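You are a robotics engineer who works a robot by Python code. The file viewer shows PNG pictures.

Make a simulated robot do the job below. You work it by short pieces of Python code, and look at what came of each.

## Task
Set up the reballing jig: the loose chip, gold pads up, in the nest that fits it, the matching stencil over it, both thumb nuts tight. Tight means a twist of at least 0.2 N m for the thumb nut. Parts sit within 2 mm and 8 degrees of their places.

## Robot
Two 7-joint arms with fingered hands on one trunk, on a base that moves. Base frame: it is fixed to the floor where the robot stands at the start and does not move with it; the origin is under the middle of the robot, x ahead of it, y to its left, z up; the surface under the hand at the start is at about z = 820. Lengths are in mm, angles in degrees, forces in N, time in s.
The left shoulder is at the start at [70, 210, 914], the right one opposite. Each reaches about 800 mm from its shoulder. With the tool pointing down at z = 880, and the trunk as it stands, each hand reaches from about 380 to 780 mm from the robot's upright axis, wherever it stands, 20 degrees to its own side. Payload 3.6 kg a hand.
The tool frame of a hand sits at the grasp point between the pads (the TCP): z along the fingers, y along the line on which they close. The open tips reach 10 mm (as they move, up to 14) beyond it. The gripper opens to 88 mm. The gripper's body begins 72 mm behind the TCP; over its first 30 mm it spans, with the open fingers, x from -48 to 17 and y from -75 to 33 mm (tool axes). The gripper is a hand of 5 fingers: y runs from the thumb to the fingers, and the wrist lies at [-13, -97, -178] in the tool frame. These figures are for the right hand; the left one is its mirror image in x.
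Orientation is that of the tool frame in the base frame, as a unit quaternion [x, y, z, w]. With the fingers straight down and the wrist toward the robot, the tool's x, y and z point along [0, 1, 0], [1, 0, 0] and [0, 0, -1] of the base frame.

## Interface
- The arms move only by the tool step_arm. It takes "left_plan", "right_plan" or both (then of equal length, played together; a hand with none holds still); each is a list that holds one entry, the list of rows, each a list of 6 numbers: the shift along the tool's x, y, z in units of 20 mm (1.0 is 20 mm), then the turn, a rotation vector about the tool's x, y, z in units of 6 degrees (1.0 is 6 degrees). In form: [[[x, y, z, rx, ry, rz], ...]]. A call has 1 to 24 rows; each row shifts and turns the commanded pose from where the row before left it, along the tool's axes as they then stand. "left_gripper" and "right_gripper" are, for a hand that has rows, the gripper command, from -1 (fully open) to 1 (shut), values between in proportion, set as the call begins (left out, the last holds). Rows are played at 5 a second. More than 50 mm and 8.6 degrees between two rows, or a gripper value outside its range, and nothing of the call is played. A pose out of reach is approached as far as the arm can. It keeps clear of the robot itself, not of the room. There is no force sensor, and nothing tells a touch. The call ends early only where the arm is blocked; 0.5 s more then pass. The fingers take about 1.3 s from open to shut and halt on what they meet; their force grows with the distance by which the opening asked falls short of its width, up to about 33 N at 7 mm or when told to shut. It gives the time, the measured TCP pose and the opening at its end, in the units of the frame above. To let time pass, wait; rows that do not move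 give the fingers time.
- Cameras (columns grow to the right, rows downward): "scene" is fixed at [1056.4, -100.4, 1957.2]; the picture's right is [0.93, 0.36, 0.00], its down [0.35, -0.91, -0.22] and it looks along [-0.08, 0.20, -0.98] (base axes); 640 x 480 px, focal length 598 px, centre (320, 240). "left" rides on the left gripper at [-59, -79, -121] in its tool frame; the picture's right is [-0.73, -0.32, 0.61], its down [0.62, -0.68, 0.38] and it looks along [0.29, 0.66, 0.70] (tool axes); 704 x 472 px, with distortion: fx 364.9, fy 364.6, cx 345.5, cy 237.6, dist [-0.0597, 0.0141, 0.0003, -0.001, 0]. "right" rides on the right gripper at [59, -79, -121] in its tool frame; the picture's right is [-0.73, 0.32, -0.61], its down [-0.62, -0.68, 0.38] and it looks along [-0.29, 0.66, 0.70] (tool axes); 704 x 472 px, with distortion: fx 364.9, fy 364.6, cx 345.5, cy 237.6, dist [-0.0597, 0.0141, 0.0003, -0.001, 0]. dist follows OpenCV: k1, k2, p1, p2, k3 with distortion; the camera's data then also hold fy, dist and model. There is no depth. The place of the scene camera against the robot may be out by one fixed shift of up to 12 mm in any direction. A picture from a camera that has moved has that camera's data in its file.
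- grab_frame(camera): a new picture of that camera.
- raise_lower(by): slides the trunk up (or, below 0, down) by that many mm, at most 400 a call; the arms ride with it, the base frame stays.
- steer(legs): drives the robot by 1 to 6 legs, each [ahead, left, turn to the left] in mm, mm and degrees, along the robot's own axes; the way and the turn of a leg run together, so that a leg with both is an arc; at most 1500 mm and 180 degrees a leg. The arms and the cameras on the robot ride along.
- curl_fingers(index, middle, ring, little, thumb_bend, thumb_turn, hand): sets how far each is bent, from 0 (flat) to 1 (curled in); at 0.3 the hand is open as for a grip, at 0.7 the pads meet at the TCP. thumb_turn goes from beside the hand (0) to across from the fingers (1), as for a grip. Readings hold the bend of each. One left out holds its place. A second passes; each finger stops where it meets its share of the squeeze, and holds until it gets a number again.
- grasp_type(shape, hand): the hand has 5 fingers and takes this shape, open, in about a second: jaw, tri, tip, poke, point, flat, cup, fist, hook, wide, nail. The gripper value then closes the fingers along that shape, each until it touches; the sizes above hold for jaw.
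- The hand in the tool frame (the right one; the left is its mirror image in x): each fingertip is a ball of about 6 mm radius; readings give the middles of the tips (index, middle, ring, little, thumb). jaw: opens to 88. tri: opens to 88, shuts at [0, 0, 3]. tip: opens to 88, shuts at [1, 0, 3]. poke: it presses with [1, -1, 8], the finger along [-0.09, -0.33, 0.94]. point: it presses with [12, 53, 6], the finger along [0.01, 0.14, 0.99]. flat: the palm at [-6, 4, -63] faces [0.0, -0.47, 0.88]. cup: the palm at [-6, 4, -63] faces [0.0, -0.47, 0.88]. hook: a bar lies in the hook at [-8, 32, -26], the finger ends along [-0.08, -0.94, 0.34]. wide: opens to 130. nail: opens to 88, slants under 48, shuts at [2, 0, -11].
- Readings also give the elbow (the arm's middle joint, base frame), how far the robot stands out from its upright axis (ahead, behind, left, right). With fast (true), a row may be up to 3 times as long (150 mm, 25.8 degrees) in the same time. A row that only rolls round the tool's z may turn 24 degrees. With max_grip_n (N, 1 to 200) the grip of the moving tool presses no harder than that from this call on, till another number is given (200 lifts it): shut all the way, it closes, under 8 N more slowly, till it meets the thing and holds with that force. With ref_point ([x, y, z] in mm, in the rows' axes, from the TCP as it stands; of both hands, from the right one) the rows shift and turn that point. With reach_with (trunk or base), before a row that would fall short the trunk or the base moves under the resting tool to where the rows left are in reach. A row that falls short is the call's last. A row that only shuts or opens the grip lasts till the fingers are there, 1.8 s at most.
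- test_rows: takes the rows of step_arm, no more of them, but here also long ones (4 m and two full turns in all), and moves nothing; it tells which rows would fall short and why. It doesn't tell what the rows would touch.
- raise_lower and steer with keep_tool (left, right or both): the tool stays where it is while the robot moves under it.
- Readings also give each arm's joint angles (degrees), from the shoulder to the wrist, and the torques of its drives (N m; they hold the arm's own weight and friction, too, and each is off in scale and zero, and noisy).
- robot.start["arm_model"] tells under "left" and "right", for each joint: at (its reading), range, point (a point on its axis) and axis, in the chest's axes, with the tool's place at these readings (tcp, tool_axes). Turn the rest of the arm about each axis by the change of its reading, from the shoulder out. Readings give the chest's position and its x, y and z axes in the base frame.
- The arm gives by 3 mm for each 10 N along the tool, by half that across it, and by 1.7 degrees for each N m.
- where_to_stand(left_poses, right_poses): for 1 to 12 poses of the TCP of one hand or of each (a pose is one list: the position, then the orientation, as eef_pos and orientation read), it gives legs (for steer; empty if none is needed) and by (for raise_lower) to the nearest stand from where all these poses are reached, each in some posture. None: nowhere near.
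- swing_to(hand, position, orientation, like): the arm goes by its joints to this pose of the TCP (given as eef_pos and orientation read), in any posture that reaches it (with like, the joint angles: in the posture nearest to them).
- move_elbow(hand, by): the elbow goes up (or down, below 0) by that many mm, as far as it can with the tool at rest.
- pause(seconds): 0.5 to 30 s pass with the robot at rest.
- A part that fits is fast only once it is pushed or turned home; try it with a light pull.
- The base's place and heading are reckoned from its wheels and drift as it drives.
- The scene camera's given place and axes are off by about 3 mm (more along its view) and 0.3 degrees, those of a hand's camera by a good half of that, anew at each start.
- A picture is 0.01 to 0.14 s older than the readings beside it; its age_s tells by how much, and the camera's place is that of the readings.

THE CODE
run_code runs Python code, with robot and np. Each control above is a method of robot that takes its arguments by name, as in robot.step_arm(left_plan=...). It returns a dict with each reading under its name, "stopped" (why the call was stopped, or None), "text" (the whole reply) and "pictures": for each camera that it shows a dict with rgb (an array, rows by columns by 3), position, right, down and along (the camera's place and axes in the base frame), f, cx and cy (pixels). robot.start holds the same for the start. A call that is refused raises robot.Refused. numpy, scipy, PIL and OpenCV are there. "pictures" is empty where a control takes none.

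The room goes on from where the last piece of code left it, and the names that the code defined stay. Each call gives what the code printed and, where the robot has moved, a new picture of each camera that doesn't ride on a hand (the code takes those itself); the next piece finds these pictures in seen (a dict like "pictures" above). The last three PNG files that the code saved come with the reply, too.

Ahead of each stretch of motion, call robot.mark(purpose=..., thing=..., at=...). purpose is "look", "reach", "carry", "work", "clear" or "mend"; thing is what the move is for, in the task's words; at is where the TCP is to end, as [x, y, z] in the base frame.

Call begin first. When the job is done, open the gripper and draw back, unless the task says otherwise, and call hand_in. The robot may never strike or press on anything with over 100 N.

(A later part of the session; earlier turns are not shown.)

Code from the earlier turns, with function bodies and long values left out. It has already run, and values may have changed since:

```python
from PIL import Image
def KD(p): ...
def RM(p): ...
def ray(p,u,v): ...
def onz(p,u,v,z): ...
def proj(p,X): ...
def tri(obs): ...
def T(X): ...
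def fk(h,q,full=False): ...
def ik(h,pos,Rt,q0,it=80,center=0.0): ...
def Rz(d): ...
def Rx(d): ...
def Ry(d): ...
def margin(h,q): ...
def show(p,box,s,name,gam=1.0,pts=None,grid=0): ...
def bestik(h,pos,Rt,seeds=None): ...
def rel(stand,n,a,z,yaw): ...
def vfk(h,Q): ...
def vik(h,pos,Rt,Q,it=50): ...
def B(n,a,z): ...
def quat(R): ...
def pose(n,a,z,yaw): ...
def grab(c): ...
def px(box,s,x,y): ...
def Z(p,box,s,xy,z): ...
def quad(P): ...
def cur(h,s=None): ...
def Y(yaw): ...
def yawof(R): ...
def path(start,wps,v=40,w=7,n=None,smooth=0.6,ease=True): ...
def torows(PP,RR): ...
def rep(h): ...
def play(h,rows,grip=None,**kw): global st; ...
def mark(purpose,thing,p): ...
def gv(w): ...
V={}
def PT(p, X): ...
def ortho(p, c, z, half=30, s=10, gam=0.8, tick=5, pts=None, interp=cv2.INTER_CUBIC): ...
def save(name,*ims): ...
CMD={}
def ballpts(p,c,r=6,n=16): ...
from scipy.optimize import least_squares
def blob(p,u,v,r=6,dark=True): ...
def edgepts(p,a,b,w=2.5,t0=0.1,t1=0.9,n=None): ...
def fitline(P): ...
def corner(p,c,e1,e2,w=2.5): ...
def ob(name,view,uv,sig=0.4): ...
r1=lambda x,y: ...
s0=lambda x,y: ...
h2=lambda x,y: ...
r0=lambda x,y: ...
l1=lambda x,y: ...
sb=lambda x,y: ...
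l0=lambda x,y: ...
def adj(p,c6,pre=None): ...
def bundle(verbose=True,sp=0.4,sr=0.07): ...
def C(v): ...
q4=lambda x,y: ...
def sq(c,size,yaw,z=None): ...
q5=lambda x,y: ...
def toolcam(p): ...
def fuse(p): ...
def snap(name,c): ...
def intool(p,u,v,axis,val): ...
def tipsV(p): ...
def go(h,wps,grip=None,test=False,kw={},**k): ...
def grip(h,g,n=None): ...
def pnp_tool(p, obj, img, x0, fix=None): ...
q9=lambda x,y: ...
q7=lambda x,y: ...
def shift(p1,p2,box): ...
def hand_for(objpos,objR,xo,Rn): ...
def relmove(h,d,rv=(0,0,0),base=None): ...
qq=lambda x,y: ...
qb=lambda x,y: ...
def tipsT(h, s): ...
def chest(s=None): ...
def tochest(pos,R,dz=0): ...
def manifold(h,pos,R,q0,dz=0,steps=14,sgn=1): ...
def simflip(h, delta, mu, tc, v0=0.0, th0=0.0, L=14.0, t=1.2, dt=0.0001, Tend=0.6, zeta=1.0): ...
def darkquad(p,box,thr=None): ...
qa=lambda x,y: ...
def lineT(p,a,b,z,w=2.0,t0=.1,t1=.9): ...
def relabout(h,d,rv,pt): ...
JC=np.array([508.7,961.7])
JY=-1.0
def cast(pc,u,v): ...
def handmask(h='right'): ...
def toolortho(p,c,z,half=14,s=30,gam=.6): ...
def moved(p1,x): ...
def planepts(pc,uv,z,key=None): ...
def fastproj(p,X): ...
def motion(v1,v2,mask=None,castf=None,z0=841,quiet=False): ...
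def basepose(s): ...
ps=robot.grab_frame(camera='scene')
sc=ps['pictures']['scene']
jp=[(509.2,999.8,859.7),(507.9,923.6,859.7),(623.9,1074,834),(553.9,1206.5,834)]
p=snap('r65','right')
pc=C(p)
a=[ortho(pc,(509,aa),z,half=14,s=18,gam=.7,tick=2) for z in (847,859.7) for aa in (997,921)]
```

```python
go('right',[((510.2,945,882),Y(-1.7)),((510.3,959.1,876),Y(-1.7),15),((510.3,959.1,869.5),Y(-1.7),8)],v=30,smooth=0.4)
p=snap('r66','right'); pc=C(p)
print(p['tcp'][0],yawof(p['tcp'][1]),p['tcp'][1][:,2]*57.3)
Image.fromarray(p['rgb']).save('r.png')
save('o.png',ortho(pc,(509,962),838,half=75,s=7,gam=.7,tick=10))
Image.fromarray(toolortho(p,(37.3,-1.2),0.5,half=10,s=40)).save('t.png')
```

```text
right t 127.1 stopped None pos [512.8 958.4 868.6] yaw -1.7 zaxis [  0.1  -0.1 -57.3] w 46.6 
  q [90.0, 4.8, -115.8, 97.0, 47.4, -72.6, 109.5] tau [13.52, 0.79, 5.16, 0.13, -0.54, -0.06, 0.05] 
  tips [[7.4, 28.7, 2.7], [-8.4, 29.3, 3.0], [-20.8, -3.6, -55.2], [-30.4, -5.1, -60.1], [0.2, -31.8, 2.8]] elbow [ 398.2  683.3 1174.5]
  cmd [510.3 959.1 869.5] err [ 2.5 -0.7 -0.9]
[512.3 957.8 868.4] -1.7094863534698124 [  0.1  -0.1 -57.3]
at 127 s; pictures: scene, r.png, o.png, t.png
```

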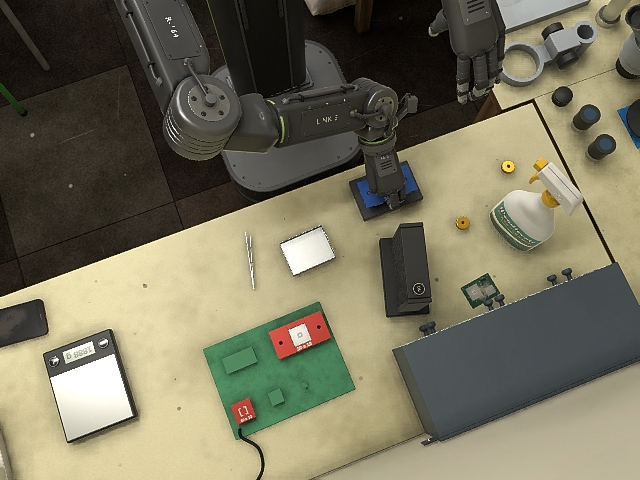

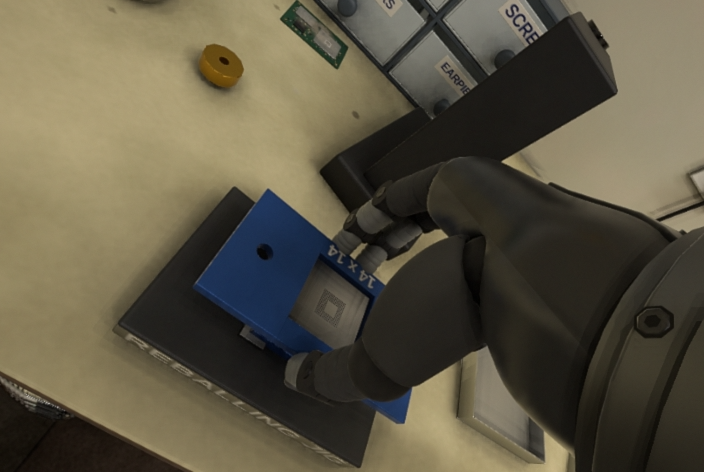

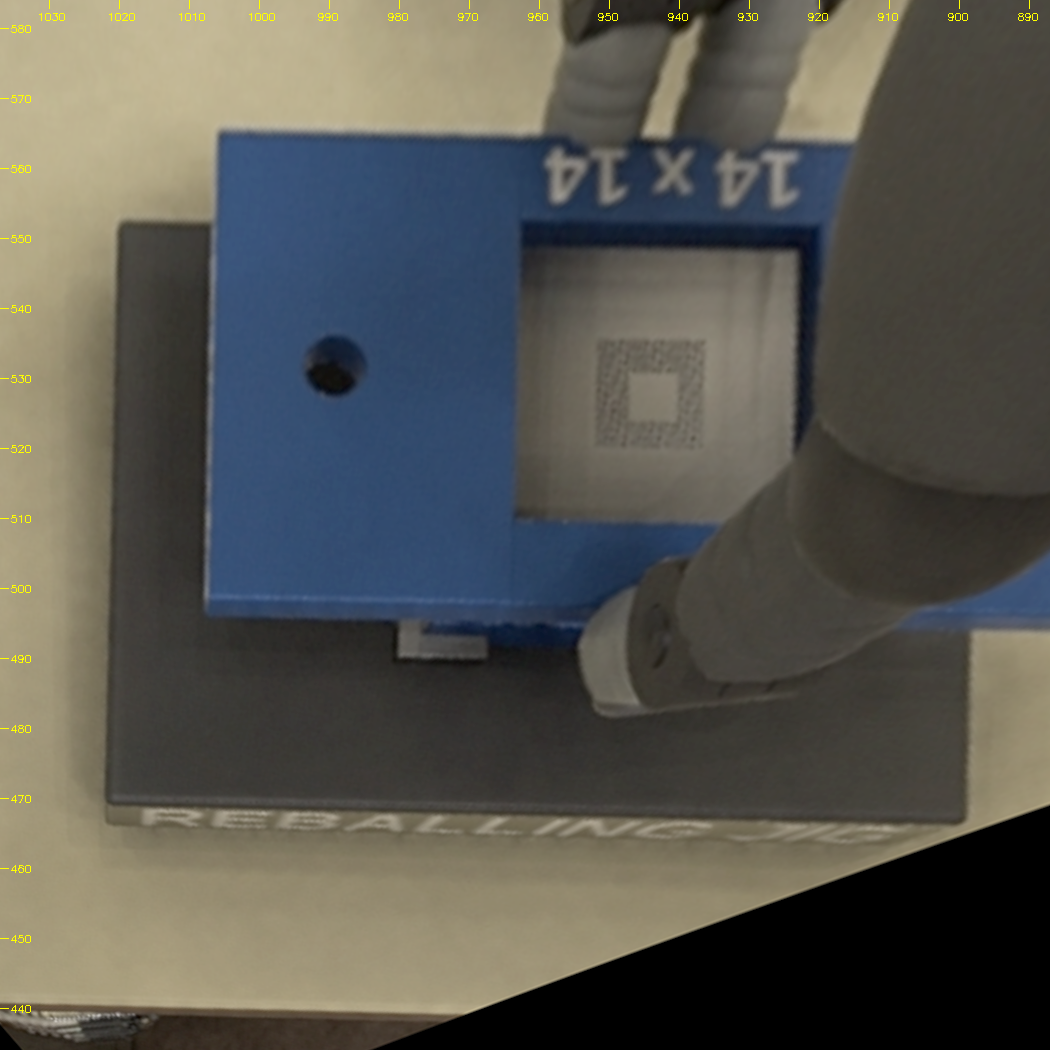

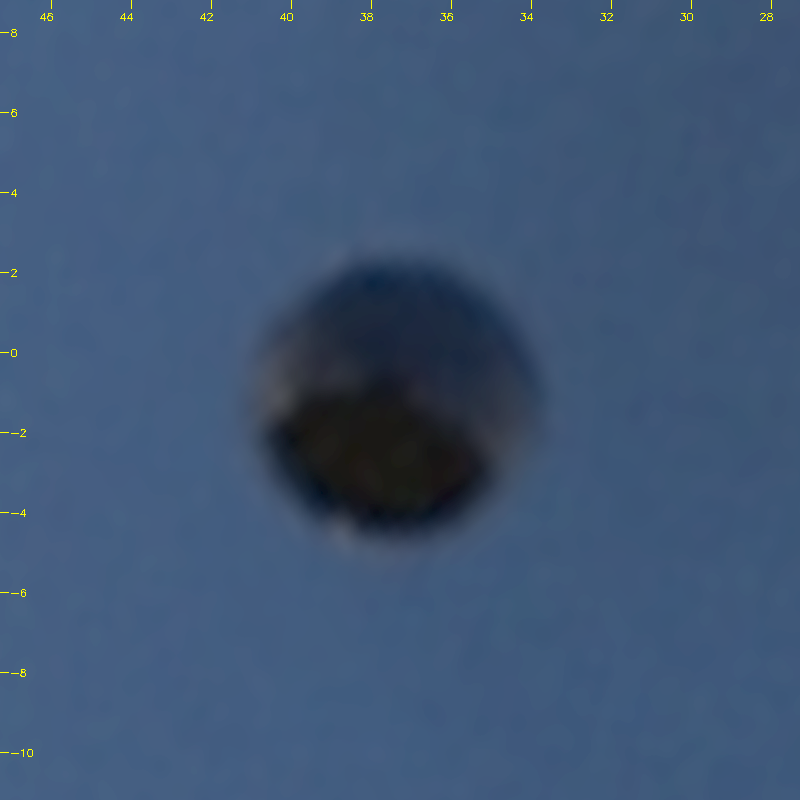

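```python
print(JC,JY)
for v in ('r65','r66'):
    pc=C(v)
    cs=[(552,1019.5),(469.5,1021.5),(467,898.5),(549.5,897)]
    a=[ortho(pc,c,838,half=7,s=20,gam=.6,tick=2) for c in cs]
    if v=='r65': A=np.hstack(a)
    else: Image.fromarray(np.vstack([A,np.hstack(a)])).save('o.png')
```

```text
[508.7 961.7] -1.0
at 127 s; pictures: o.png
```

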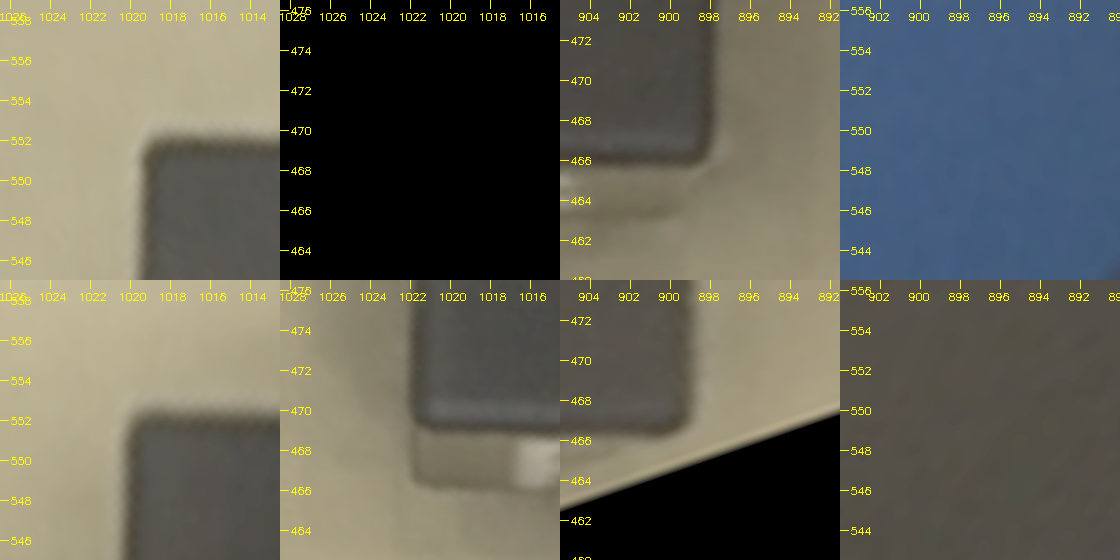

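```python
def jigfit(v,z=838,segs=None,quiet=False):
    # fit jig top-face rectangle (centre, yaw, z) from its edges in the calibrated camera of view v
    pc=C(v)
    def edges(x):
        R=Rz(x[2])[:2,:2]; f=lambda n,a: np.r_[np.array(x[:2])+R@np.array([n,a]),x[3]]
        return f
    x=np.array([509.4,959.5,-1.3,z])
    HN,HA=41.72,61.5
    segs=segs or [((HN,HA-1),(HN,HA-9)),((HN-2,HA),(-HN+2,HA)),((-HN,HA-2),(-HN,-HA+2)),((-HN+2,-HA),(-HN+18,-HA))]
    for it,w in enumerate((7,2.5,2.0)):
        f=edges(x); E=[edgepts(pc,*PT(pc,[f(*s[0]),f(*s[1])]),w=w,t0=0.02,t1=0.98) for s in segs]
        def res(x):
            r=[]
            for s,e in zip(segs,E):
                X=np.array([T(onz(pc,u,v_,x[3])) for u,v_ in e])[:,:2]; L=(X-x[:2])@Rz(x[2])[:2,:2]
                k=0 if s[0][0]==s[1][0] else 1
                r.append((L[:,k]-s[0][k])/np.sqrt(len(e))*4)
            return np.concatenate(r)
        s_=least_squares(res,x,loss='soft_l1',f_scale=0.15); x=s_.x
    pp,R=V[v]['tcp']; xt=R.T@(np.r_[x[:2],x[3]]-pp)
    if not quiet: print(v,'jig',x.round(2).tolist(),'in tool',xt.round(2).tolist(),'rel yaw %.2f'%(x[2]-yawof(R)),'med',np.median(np.abs(s_.fun)).round(3))
    return x,xt
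jigfit('r66')
c,R=CMD['right']
go('right',[(c+np.array([-1.8,2.2,-1.0]),Y(-1.65))],v=2)
p=snap('r67','right'); print(p['tcp'][0],yawof(p['tcp'][1]),p['tcp'][1][:,2]*57.3)
jigfit('r67')
Image.fromarray(toolortho(p,(37.3,-1.2),0.5,half=10,s=40)).save('t.png')
```

```text
r66 jig [508.96, 959.67, -1.38, 838.43] in tool [1.82, -3.44, 29.93] rel yaw 0.33 med 0.022
right t 128.4 stopped None pos [509.6 959.  867.5] yaw -1.7 zaxis [  0.1  -0.1 -57.3] w 46.6 
  q [89.8, 4.6, -115.8, 97.3, 47.2, -72.9, 109.9] tau [14.32, 0.11, 5.37, -0.08, -0.45, -0.18, -0.01] 
  tips [[7.4, 28.7, 2.7], [-8.4, 29.3, 3.0], [-20.8, -3.6, -55.2], [-30.4, -5.1, -60.1], [0.2, -31.8, 2.8]] elbow [ 392.3  685.9 1175.1]
  cmd [508.5 961.3 868.5] err [ 1.1 -2.3 -1. ]
[509.4 958.8 867.5] -1.650447618287394 [  0.1  -0.2 -57.3]
r67 jig [508.74, 959.21, -1.27, 838.63] in tool [0.46, -0.69, 28.9] rel yaw 0.38 med 0.023
at 128 s; pictures: scene, t.png
```

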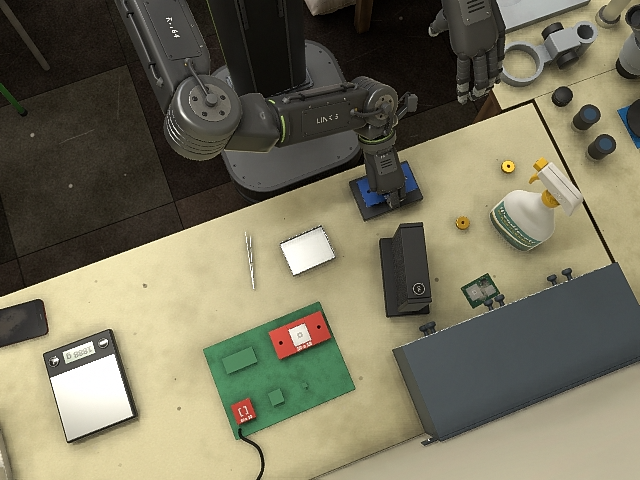

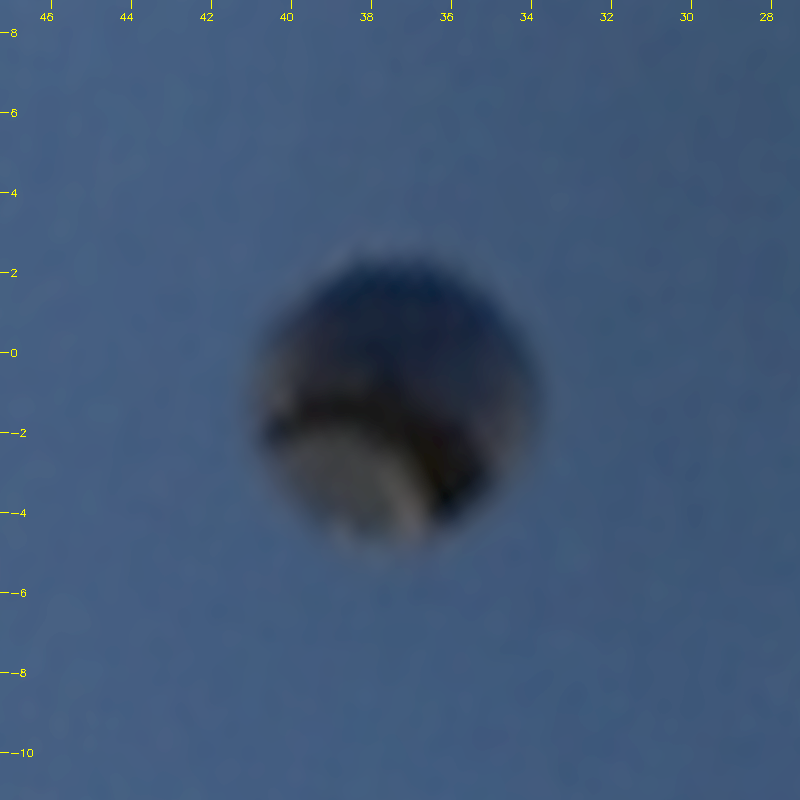

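```python
c,R=CMD['right']
go('right',[(c+np.array([0.3,1.0,-0.3]),Y(-1.68)),(c+np.array([0.3,1.0,-3.5]),Y(-1.68))],v=1.5,smooth=0.2)
p=snap('r68','right'); print(p['tcp'][0],yawof(p['tcp'][1]),p['tcp'][1][:,2]*57.3)
jigfit('r68')
print(shift(V['r67'],p,(215,200,330,330)),shift(V['r67'],p,(380,385,420,430)))
Image.fromarray(toolortho(p,(37.3,-1.2),0.5,half=10,s=40)).save('t.png')
Image.fromarray(p['rgb']).save('r.png')
```

```text
right t 130.0 stopped None pos [509.9 959.8 863.9] yaw -1.7 zaxis [  0.1  -0.1 -57.3] w 46.5 
  q [89.2, 4.2, -115.9, 96.3, 46.9, -72.7, 109.8] tau [13.7, -0.89, 5.92, -0.16, -0.59, 0.17, 0.03] 
  tips [[7.4, 28.7, 2.7], [-8.4, 29.3, 3.0], [-20.8, -3.6, -55.2], [-30.4, -5.1, -60.1], [-0.6, -31.6, 2.3]] elbow [ 394.7  688.3 1169.2]
  cmd [508.8 962.3 865. ] err [ 1.1 -2.5 -1.1]
[510.2 960.2 863.9] -1.7047495979741287 [  0.   -0.2 -57.3]
r68 jig [508.54, 959.05, -1.3, 839.09] in tool [-1.16, -1.64, 24.78] rel yaw 0.41 med 0.025
([1.1799999475479126, 0.75], 0.987) ([0.800000011920929, 0.029999999329447746], 0.969)
at 130 s; pictures: scene, t.png, r.png
```

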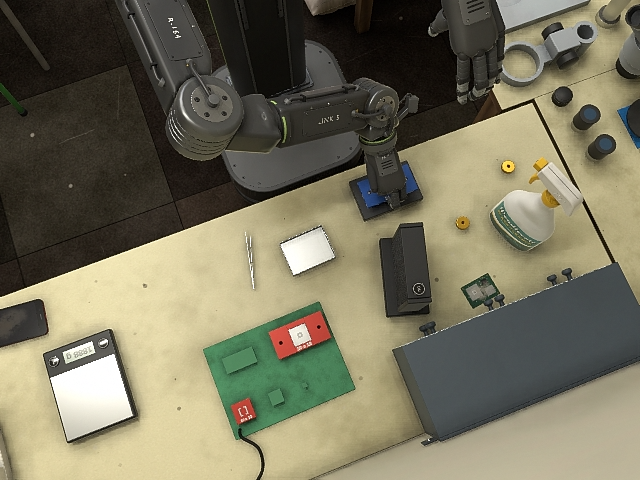

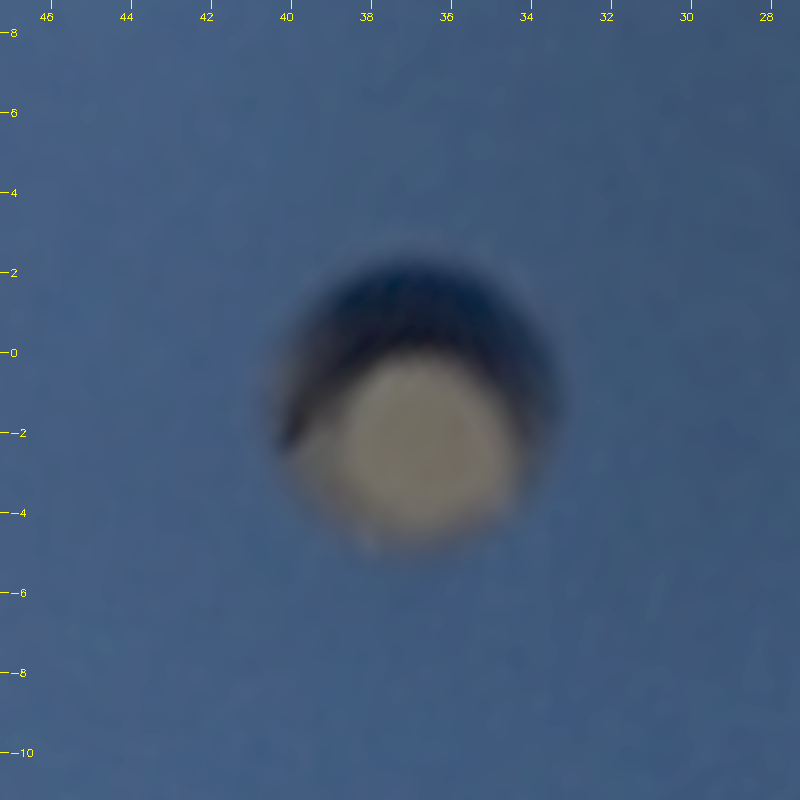

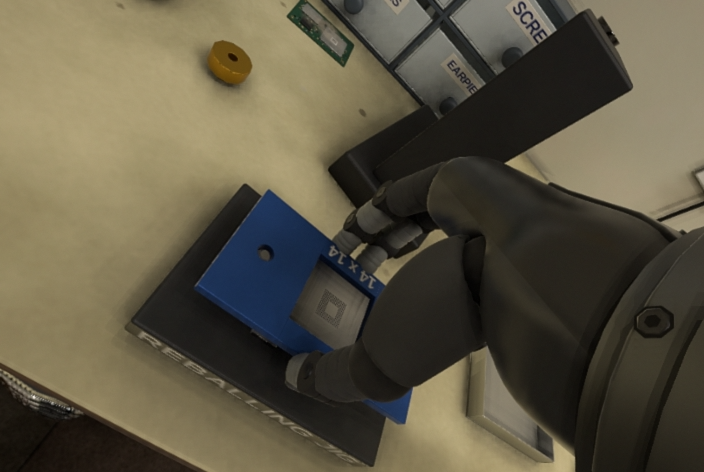

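```python
c,R=CMD['right']
go('right',[(c+np.array([-0.5,-0.4,-10.6]),R)],v=3)
p=snap('r69','right'); print(p['tcp'][0],yawof(p['tcp'][1]),p['tcp'][1][:,2]*57.3)
jigfit('r69')
print(shift(V['r67'],p,(285,260,330,330)),shift(V['r67'],p,(380,385,420,430)))
Image.fromarray(toolortho(p,(0,0),0.5,half=60,s=9)).save('t.png')
Image.fromarray(p['rgb']).save('r.png')
```

```text
right t 131.3 stopped None pos [509.3 960.3 853.3] yaw -1.7 zaxis [  0.1  -0.1 -57.3] w 46.5 
  q [87.9, 3.9, -116.5, 95.5, 45.7, -72.3, 110.2] tau [12.96, -0.68, 5.15, 0.2, -0.48, 0.05, 0.04] 
  tips [[7.4, 28.7, 2.7], [-8.4, 29.3, 3.0], [-20.8, -3.6, -55.2], [-30.4, -5.1, -60.1], [-0.6, -31.6, 2.3]] elbow [ 398.7  686.7 1160.7]
  cmd [508.3 961.9 854.4] err [ 1.  -1.6 -1.1]
[509.2 960.4 853.7] -1.682569840820363 [  0.   -0.2 -57.3]
r69 jig [507.93, 959.34, -1.24, 838.95] in tool [-1.01, -1.24, 14.71] rel yaw 0.44 med 0.03
([0.20999999344348907, -0.09000000357627869], 0.994) ([-0.41999998688697815, -0.36000001430511475], 0.891)
at 131 s; pictures: scene, t.png, r.png
```

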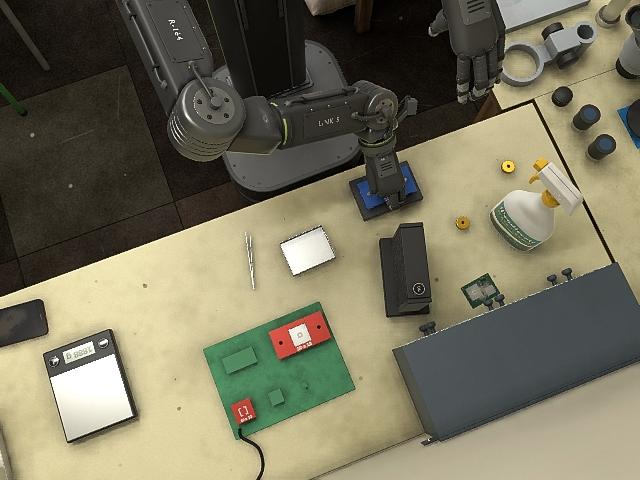

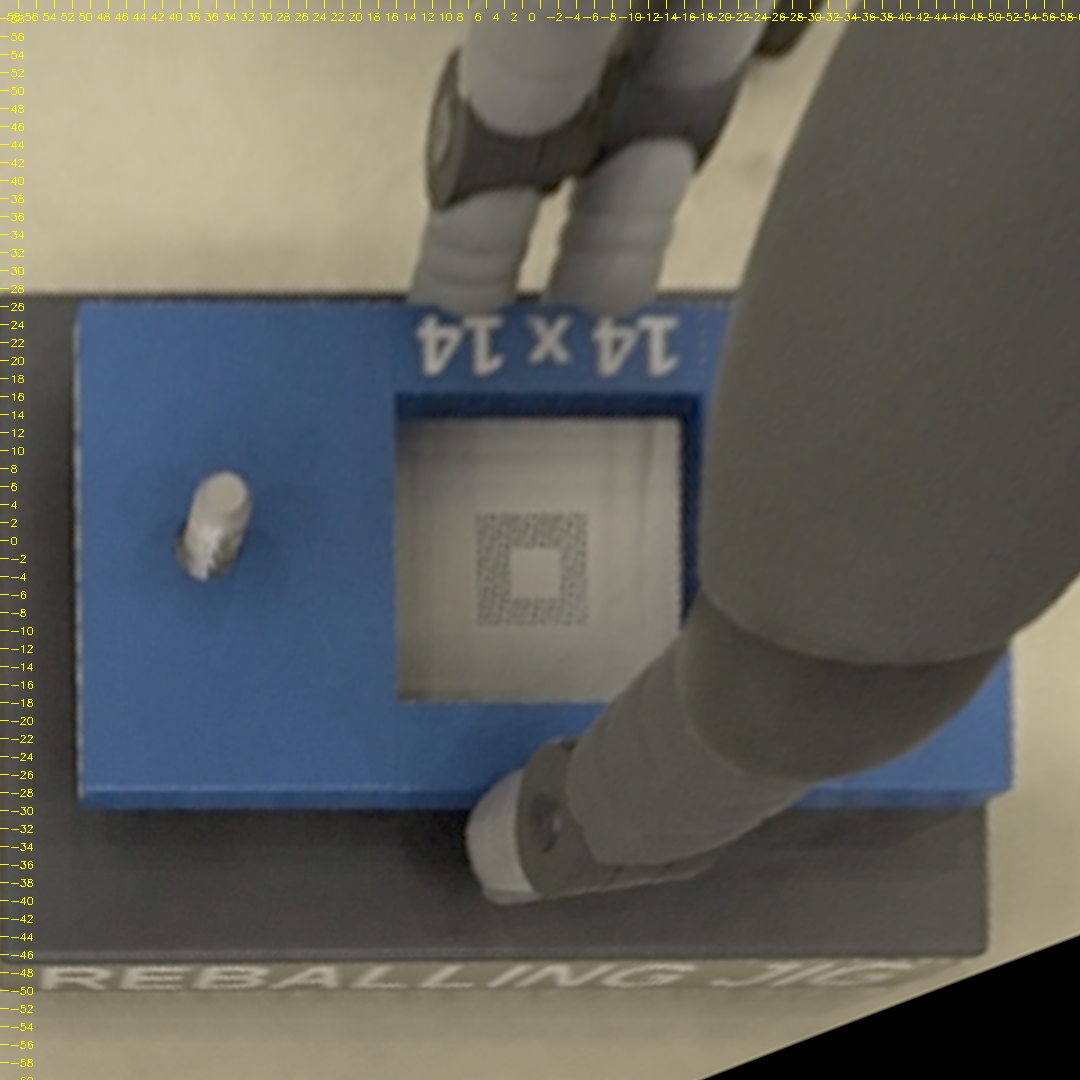

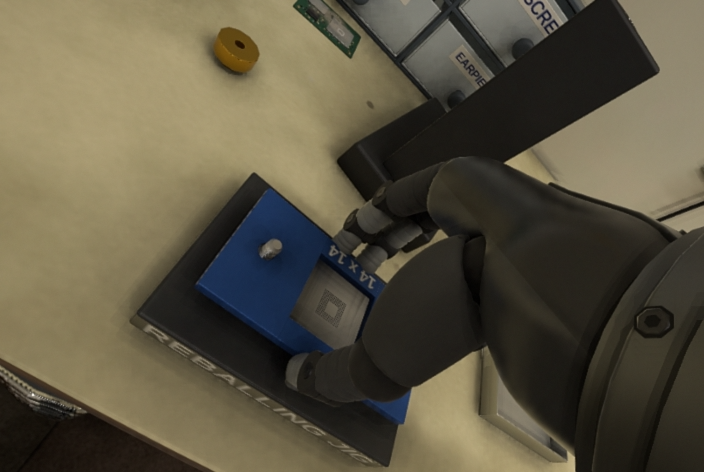

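```python
c,R=CMD['right']
go('right',[(c+np.array([0,0,-1.8]),R)],v=1.5)
p=snap('r70','right'); print(p['tcp'][0],yawof(p['tcp'][1]),p['tcp'][1][:,2]*57.3)
jigfit('r70')
print(shift(V['r69'],p,(285,260,330,330)),shift(V['r69'],p,(380,385,420,430)),shift(V['r69'],p,(200,265,225,300)))
save('t.png',toolortho(V['r69'],(37,0),0.5,half=12,s=25),toolortho(p,(37,0),0.5,half=12,s=25))
```

```text
right t 132.0 stopped None pos [509.5 960.6 852.8] yaw -1.7 zaxis [  0.1  -0.1 -57.3] w 46.5 
  q [87.7, 3.9, -116.5, 95.4, 45.4, -72.2, 110.3] tau [12.63, -0.77, 4.9, 0.43, -0.26, 0.07, -0.03] 
  tips [[7.4, 28.7, 2.7], [-8.4, 29.3, 3.0], [-20.8, -3.6, -55.2], [-30.4, -5.1, -60.1], [-0.6, -31.6, 2.3]] elbow [ 393.8  688.3 1163. ]
  cmd [508.3 961.9 852.6] err [ 1.2 -1.3  0.2]
[509.9 960.6 852.8] -1.6945748883010938 [  0.1  -0.1 -57.3]
r70 jig [508.78, 959.53, -1.31, 839.64] in tool [-1.04, -1.13, 13.13] rel yaw 0.39 med 0.028
([0.3700000047683716, 0.019999999552965164], 0.997) ([1.4299999475479126, -0.3700000047683716], 0.997) ([-0.029999999329447746, 0.05000000074505806], 0.991)
at 132 s; pictures: scene, t.png
```

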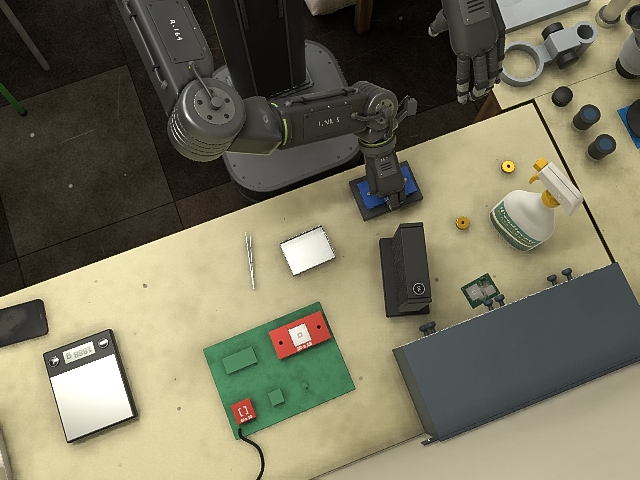

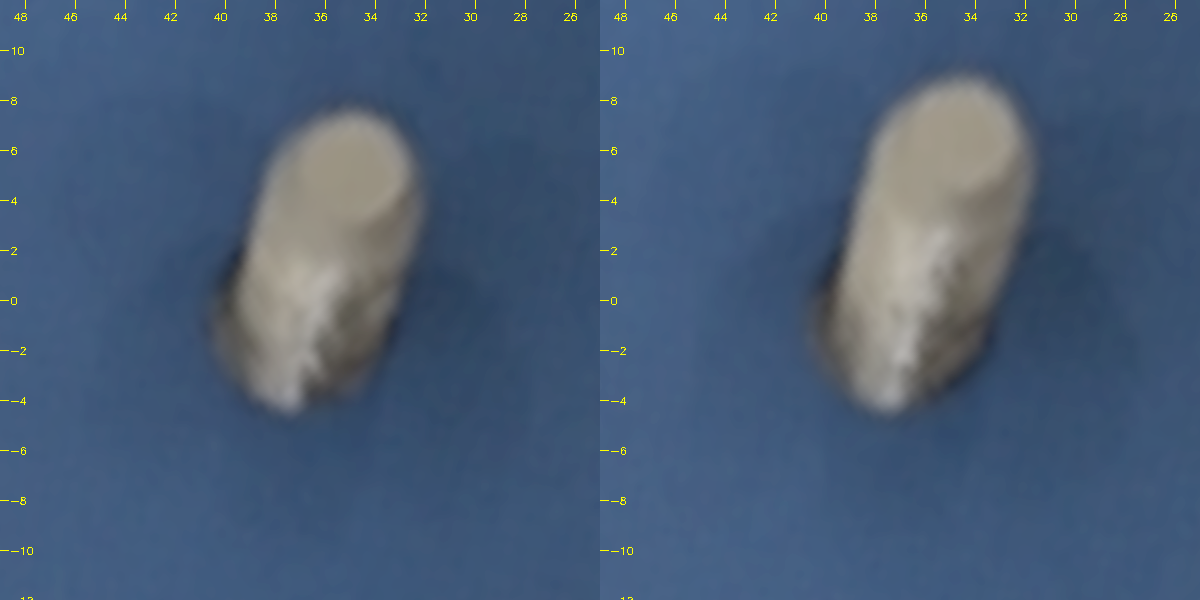

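```python
def trow(h,poses):
    PP=np.array([CMD[h][0]]+[np.array(q[0],float) for q in poses]); RR=np.array([CMD[h][1]]+[q[1] for q in poses])
    t=robot.test_rows(**{h+'_plan':[torows(PP,RR)]})['text']; return t
CMD['left']=(V['l64']['tcp'][0].round(1),Y(0)); print(CMD['left'],cur('left'))
S=(508,921.5,865)
print(trow('right',[(S,Y(y)) for y in range(0,181,10)])[:700])
print(trow('right',[(S,Y(-y)) for y in range(0,91,10)])[:700])
print(trow('right',[((560,1050,890),Y(0)),((624,1072,831),Y(0)),((560,1050,890),Y(0)),(S,Y(40))])[:500])
p=V['r70']; show(p,(205,15,275,85),12,'r.png',0.7,grid=10)
```

```text
(array([ 488.6, 1007. , 1258.8]), array([[ 0.,  1.,  0.],
       [ 1.,  0.,  0.],
       [ 0.,  0., -1.]])) (array([ 490.6, 1008.3, 1257.7]), array([[-0.,  1., -0.],
       [ 1.,  0.,  0.],
       [ 0., -0., -1.]]))
right hand would fall short: row 18, 19 (row 18: joint 5, 6 at its end (1 is at the shoulder); short by 1.0 mm and 10.0 degrees; no clear posture reaches the last pose from here; it does with the base 100.0 mm ahead and 0.0 to the left; it does with the tool turned by [-11.0, -10.0, 0.0] degrees about the base axes; with reach_with the robot looks for a place from which the rows are in reach)
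right fingertips at the last pose, as now bent (base frame): [[998.0, 257.0, 861.0], [1010.0, 269.0, 861.0], [1042.0, 252.0, 919.0], [1050.0, 258.0, 924.0], [1045.0, 217.0, 862.0]]
every row is in reach
right fingertips at the last pose, as now bent (base frame): [[1008.0, 216.0, 861.0], [996.0, 227.0, 861.0], [1013.0, 259.0, 919.0], [1007.0, 267.0, 924.0], [1048.0, 262.0, 862.0]]
right hand would fall short: row 2 (row 2: the arm would meet the robot's body; short by 16.0 mm and 0.0 degrees; another posture of the arm reaches the last pose; with reach_with the robot looks for a place from which the rows are in reach)
right fingertips at the last pose, as now bent (base frame): [[1054.0, 245.0, 861.0], [1052.0, 229.0, 861.0], [1017.0, 221.0, 919.0], [1015.0, 211.0, 924.0], [992.0, 245.0, 862.0]]
at 132 s; pictures: scene, r.png
```

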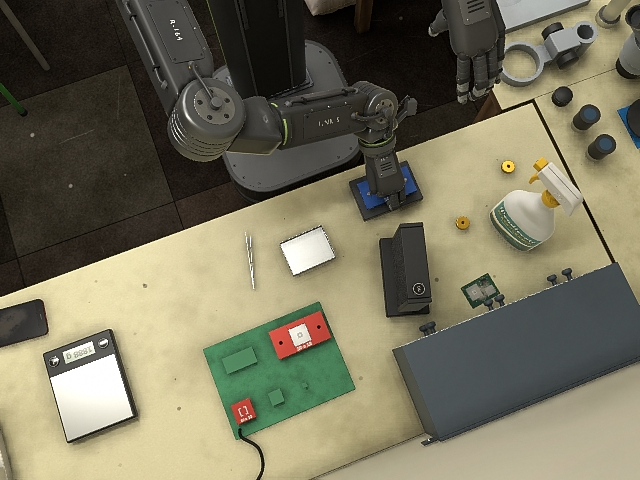

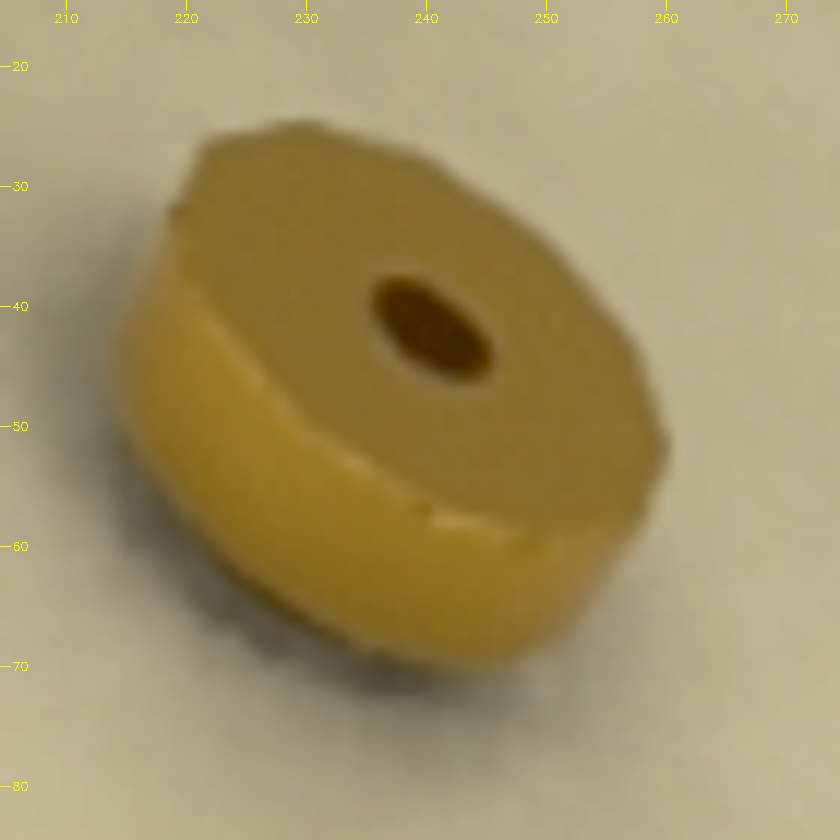

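```python
for y in (0,10,20,30,45):
    print(y,trow('right',[((510,960,890),Y(0)),((540,1040,885),Y(y)),((624,1072,870),Y(y)),((624,1072,831),Y(y))]).split('\n')[0][:200])
a=[ortho(C(v),(624,1072),833.5,half=20,s=12,gam=.7,tick=4) for v in ('r66','r70')]
save('o.png',*a)
save('l.png',ortho(C('l64'),(630,1080),820.3,half=170,s=3,gam=.8,tick=20))
print([k for k in V if k.startswith('r5')], [k for k in V if not k[0] in 'rl'])
```

```text
0 right hand would fall short: row 4 (row 4: the arm would meet the robot's body; short by 38.0 mm and 0.0 degrees; the last pose is in reach with the trunk moved by -50.0 mm; with reach_with the robot 
10 right hand would fall short: row 4 (row 4: the arm would meet the robot's body; short by 6.0 mm and 0.0 degrees; the last pose is in reach with the trunk moved by -50.0 mm; with reach_with the robot l
20 every row is in reach
30 every row is in reach
45 every row is in reach
['r5', 'r5b', 'r50', 'r51', 'r52', 'r53', 'r54', 'r55', 'r56', 'r57', 'r58', 'r59'] ['s3', 'S0', 'R0', 'L0', 'R1', 'L1', 's31']
at 132 s; pictures: scene, o.png, l.png
```

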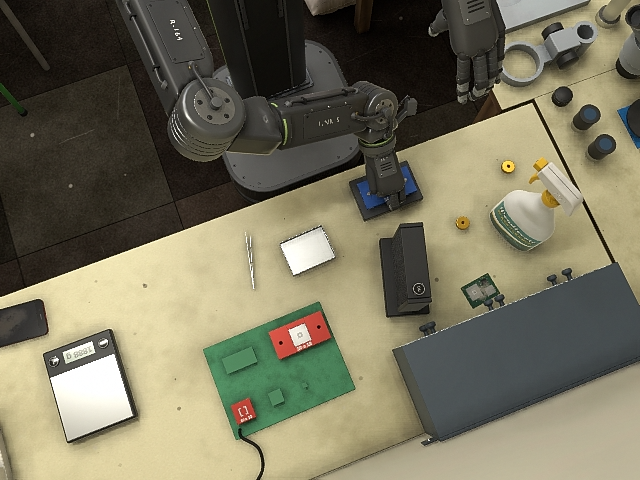

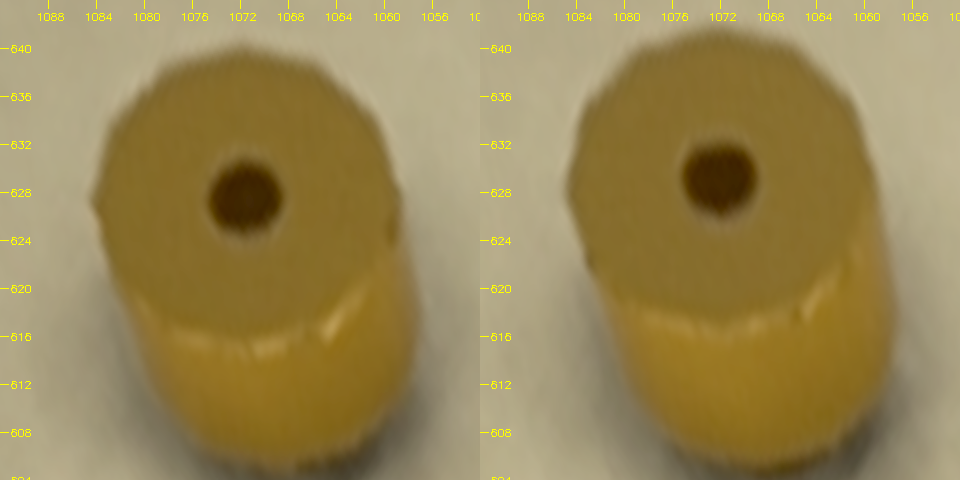

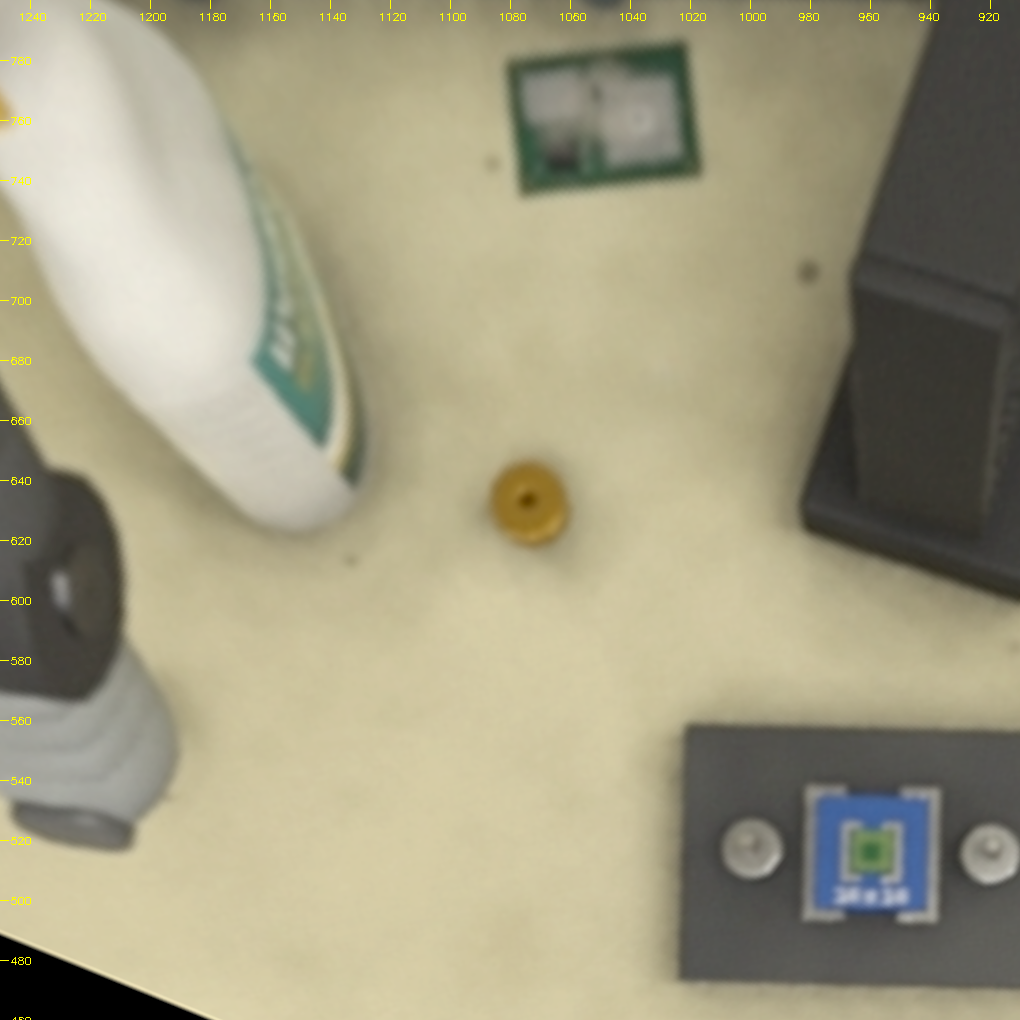

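```python
mark('clear','stencil',(510,962,880))
c,R=CMD['right']
PP,RR=path(CMD['right'],[(c+np.array([0,0,26]),R,9),((535,1020,892),Y(8),28),((605,1068,885),Y(20),28),((626.5,1071.7,858),Y(20),14)],smooth=0.5)
rows=[[0]*6]*3+torows(PP,RR); print(len(rows)); print(PP.round(0))
k=8
play('right',rows[:k],gv(64))
mark('reach','thumb nut',(626.5,1071.7,831.5))
play('right',rows[k:],gv(42)); CMD['right']=(PP[-1],RR[-1])
p=snap('r71','right'); pc=C(p); print(p['tcp'][0],yawof(p['tcp'][1]),p['tcp'][1][:,2]*57.3)
Image.fromarray(p['rgb']).save('r.png')
save('o.png',ortho(pc,(624,1072),834,half=24,s=18,gam=.7,tick=4))
pl=snap('l71','left'); show(pl,(430,270,670,430),4,'l.png',0.8);
```

```text
16
[[ 508.  962.  853.]
 [ 508.  962.  855.]
 [ 508.  962.  861.]
 [ 508.  962.  870.]
 [ 511.  967.  878.]
 [ 520.  987.  884.]
 [ 532. 1011.  889.]
 [ 550. 1030.  890.]
 [ 572. 1046.  888.]
 [ 594. 1060.  886.]
 [ 609. 1068.  879.]
 [ 618. 1070.  868.]
 [ 624. 1071.  861.]
 [ 626. 1072.  858.]]
right t 135.0 stopped None pos [521.2 987.5 882.9] yaw 2.3 zaxis [ -0.   -0.4 -57.3] w 61.9 
  q [90.2, 1.5, -113.7, 91.8, 49.6, -70.4, 103.2] tau [14.22, 1.01, 5.16, -0.12, -0.49, -0.01, 0.04] 
  tips [[7.5, 38.4, 3.0], [-8.4, 37.8, 3.1], [-21.0, -5.8, -46.6], [-30.5, -7.1, -51.9], [-0.2, -38.1, 1.8]] elbow [ 392.4  700.6 1180.9]
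right t 137.1 stopped None pos [ 627.8 1072.3  855.3] yaw 19.9 zaxis [  0.2  -0.3 -57.3] w 41.3 
  q [72.9, -17.5, -93.6, 37.8, 50.3, -50.8, 49.8] tau [14.55, -2.3, 3.02, 0.8, -0.34, 0.42, 0.04] 
  tips [[7.4, 27.2, 2.6], [-7.0, 27.5, 2.9], [-21.7, -6.5, -45.5], [-30.5, -7.1, -51.9], [-0.3, -27.2, 2.0]] elbow [ 359.   805.1 1099.9]
[ 627.6 1072.4  856. ] 19.85849944318733 [  0.1  -0.3 -57.3]
at 137 s; pictures: scene, r.png, o.png, l.png
```

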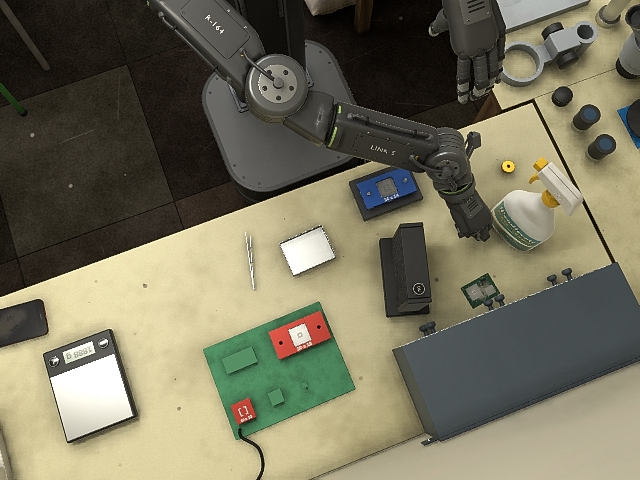

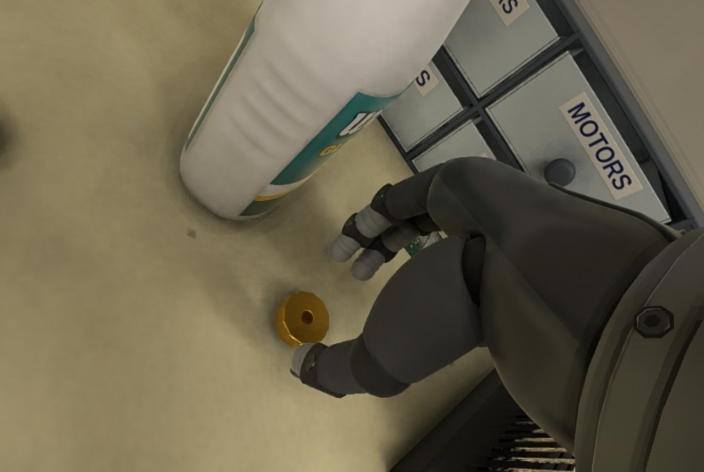

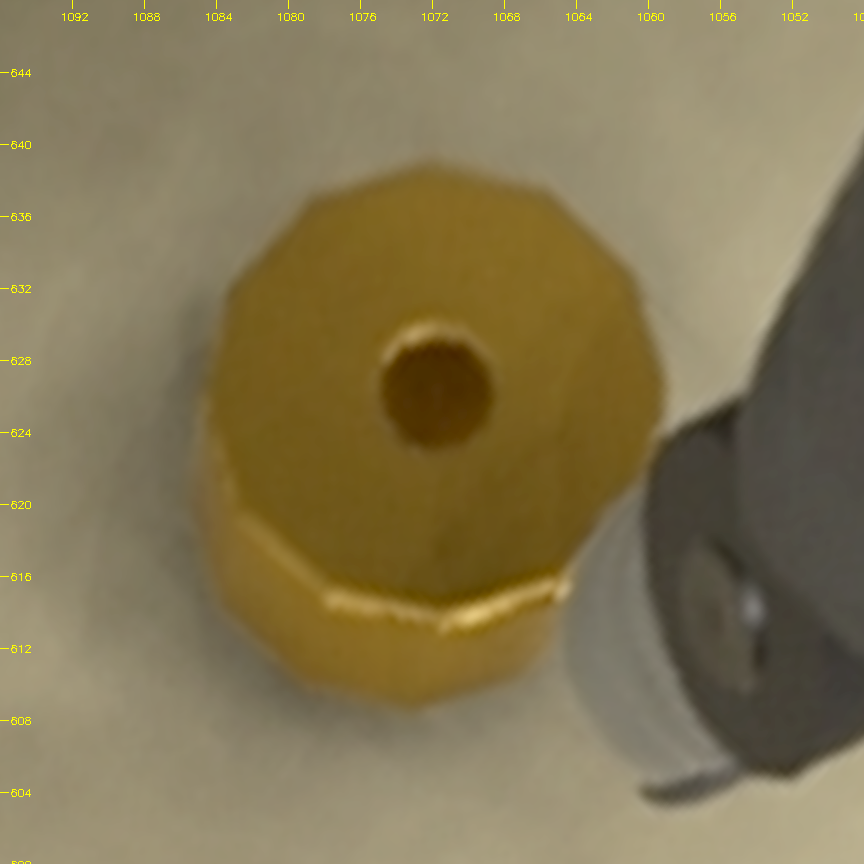

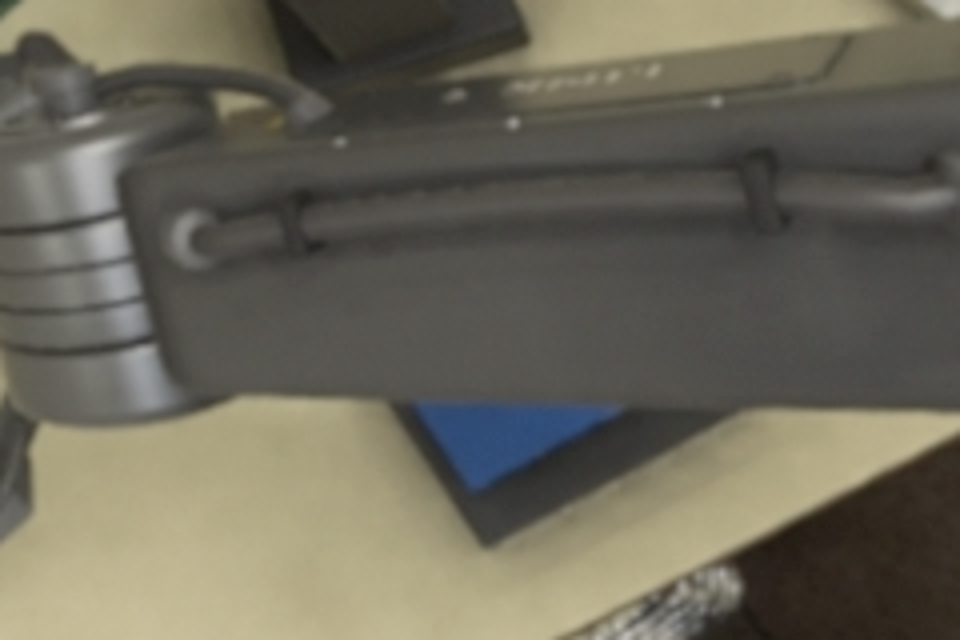

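```python
go('right',[((623.7,1070.9,845),Y(20),8),((623.6,1070.9,834.6),Y(20),6)],smooth=0.3)
p=snap('r72','right'); pc=C(p); print(p['tcp'][0],yawof(p['tcp'][1]),p['tcp'][1][:,2]*57.3)
show(p,(260,200,420,400),5,'r.png',0.7)
Image.fromarray(toolortho(p,(0,0),-1.5,half=24,s=18)).save('t.png')
```

```text
right t 139.3 stopped None pos [ 624.1 1069.   834.1] yaw 19.7 zaxis [  0.3  -0.3 -57.3] w 41.3 
  q [70.4, -17.8, -94.4, 36.1, 48.4, -48.6, 50.4] tau [15.16, -2.04, 2.91, 1.27, -0.31, 0.26, 0.04] 
  tips [[7.4, 27.2, 2.6], [-7.0, 27.5, 2.9], [-21.7, -6.5, -45.5], [-30.5, -7.1, -51.9], [-0.3, -27.2, 2.0]] elbow [ 353.9  807.4 1090.2]
  cmd [ 623.6 1070.9  834.6] err [ 0.5 -1.9 -0.5]
[ 624.3 1068.   833.8] 19.67788442271274 [  0.2  -0.3 -57.3]
at 139 s; pictures: scene, r.png, t.png
```

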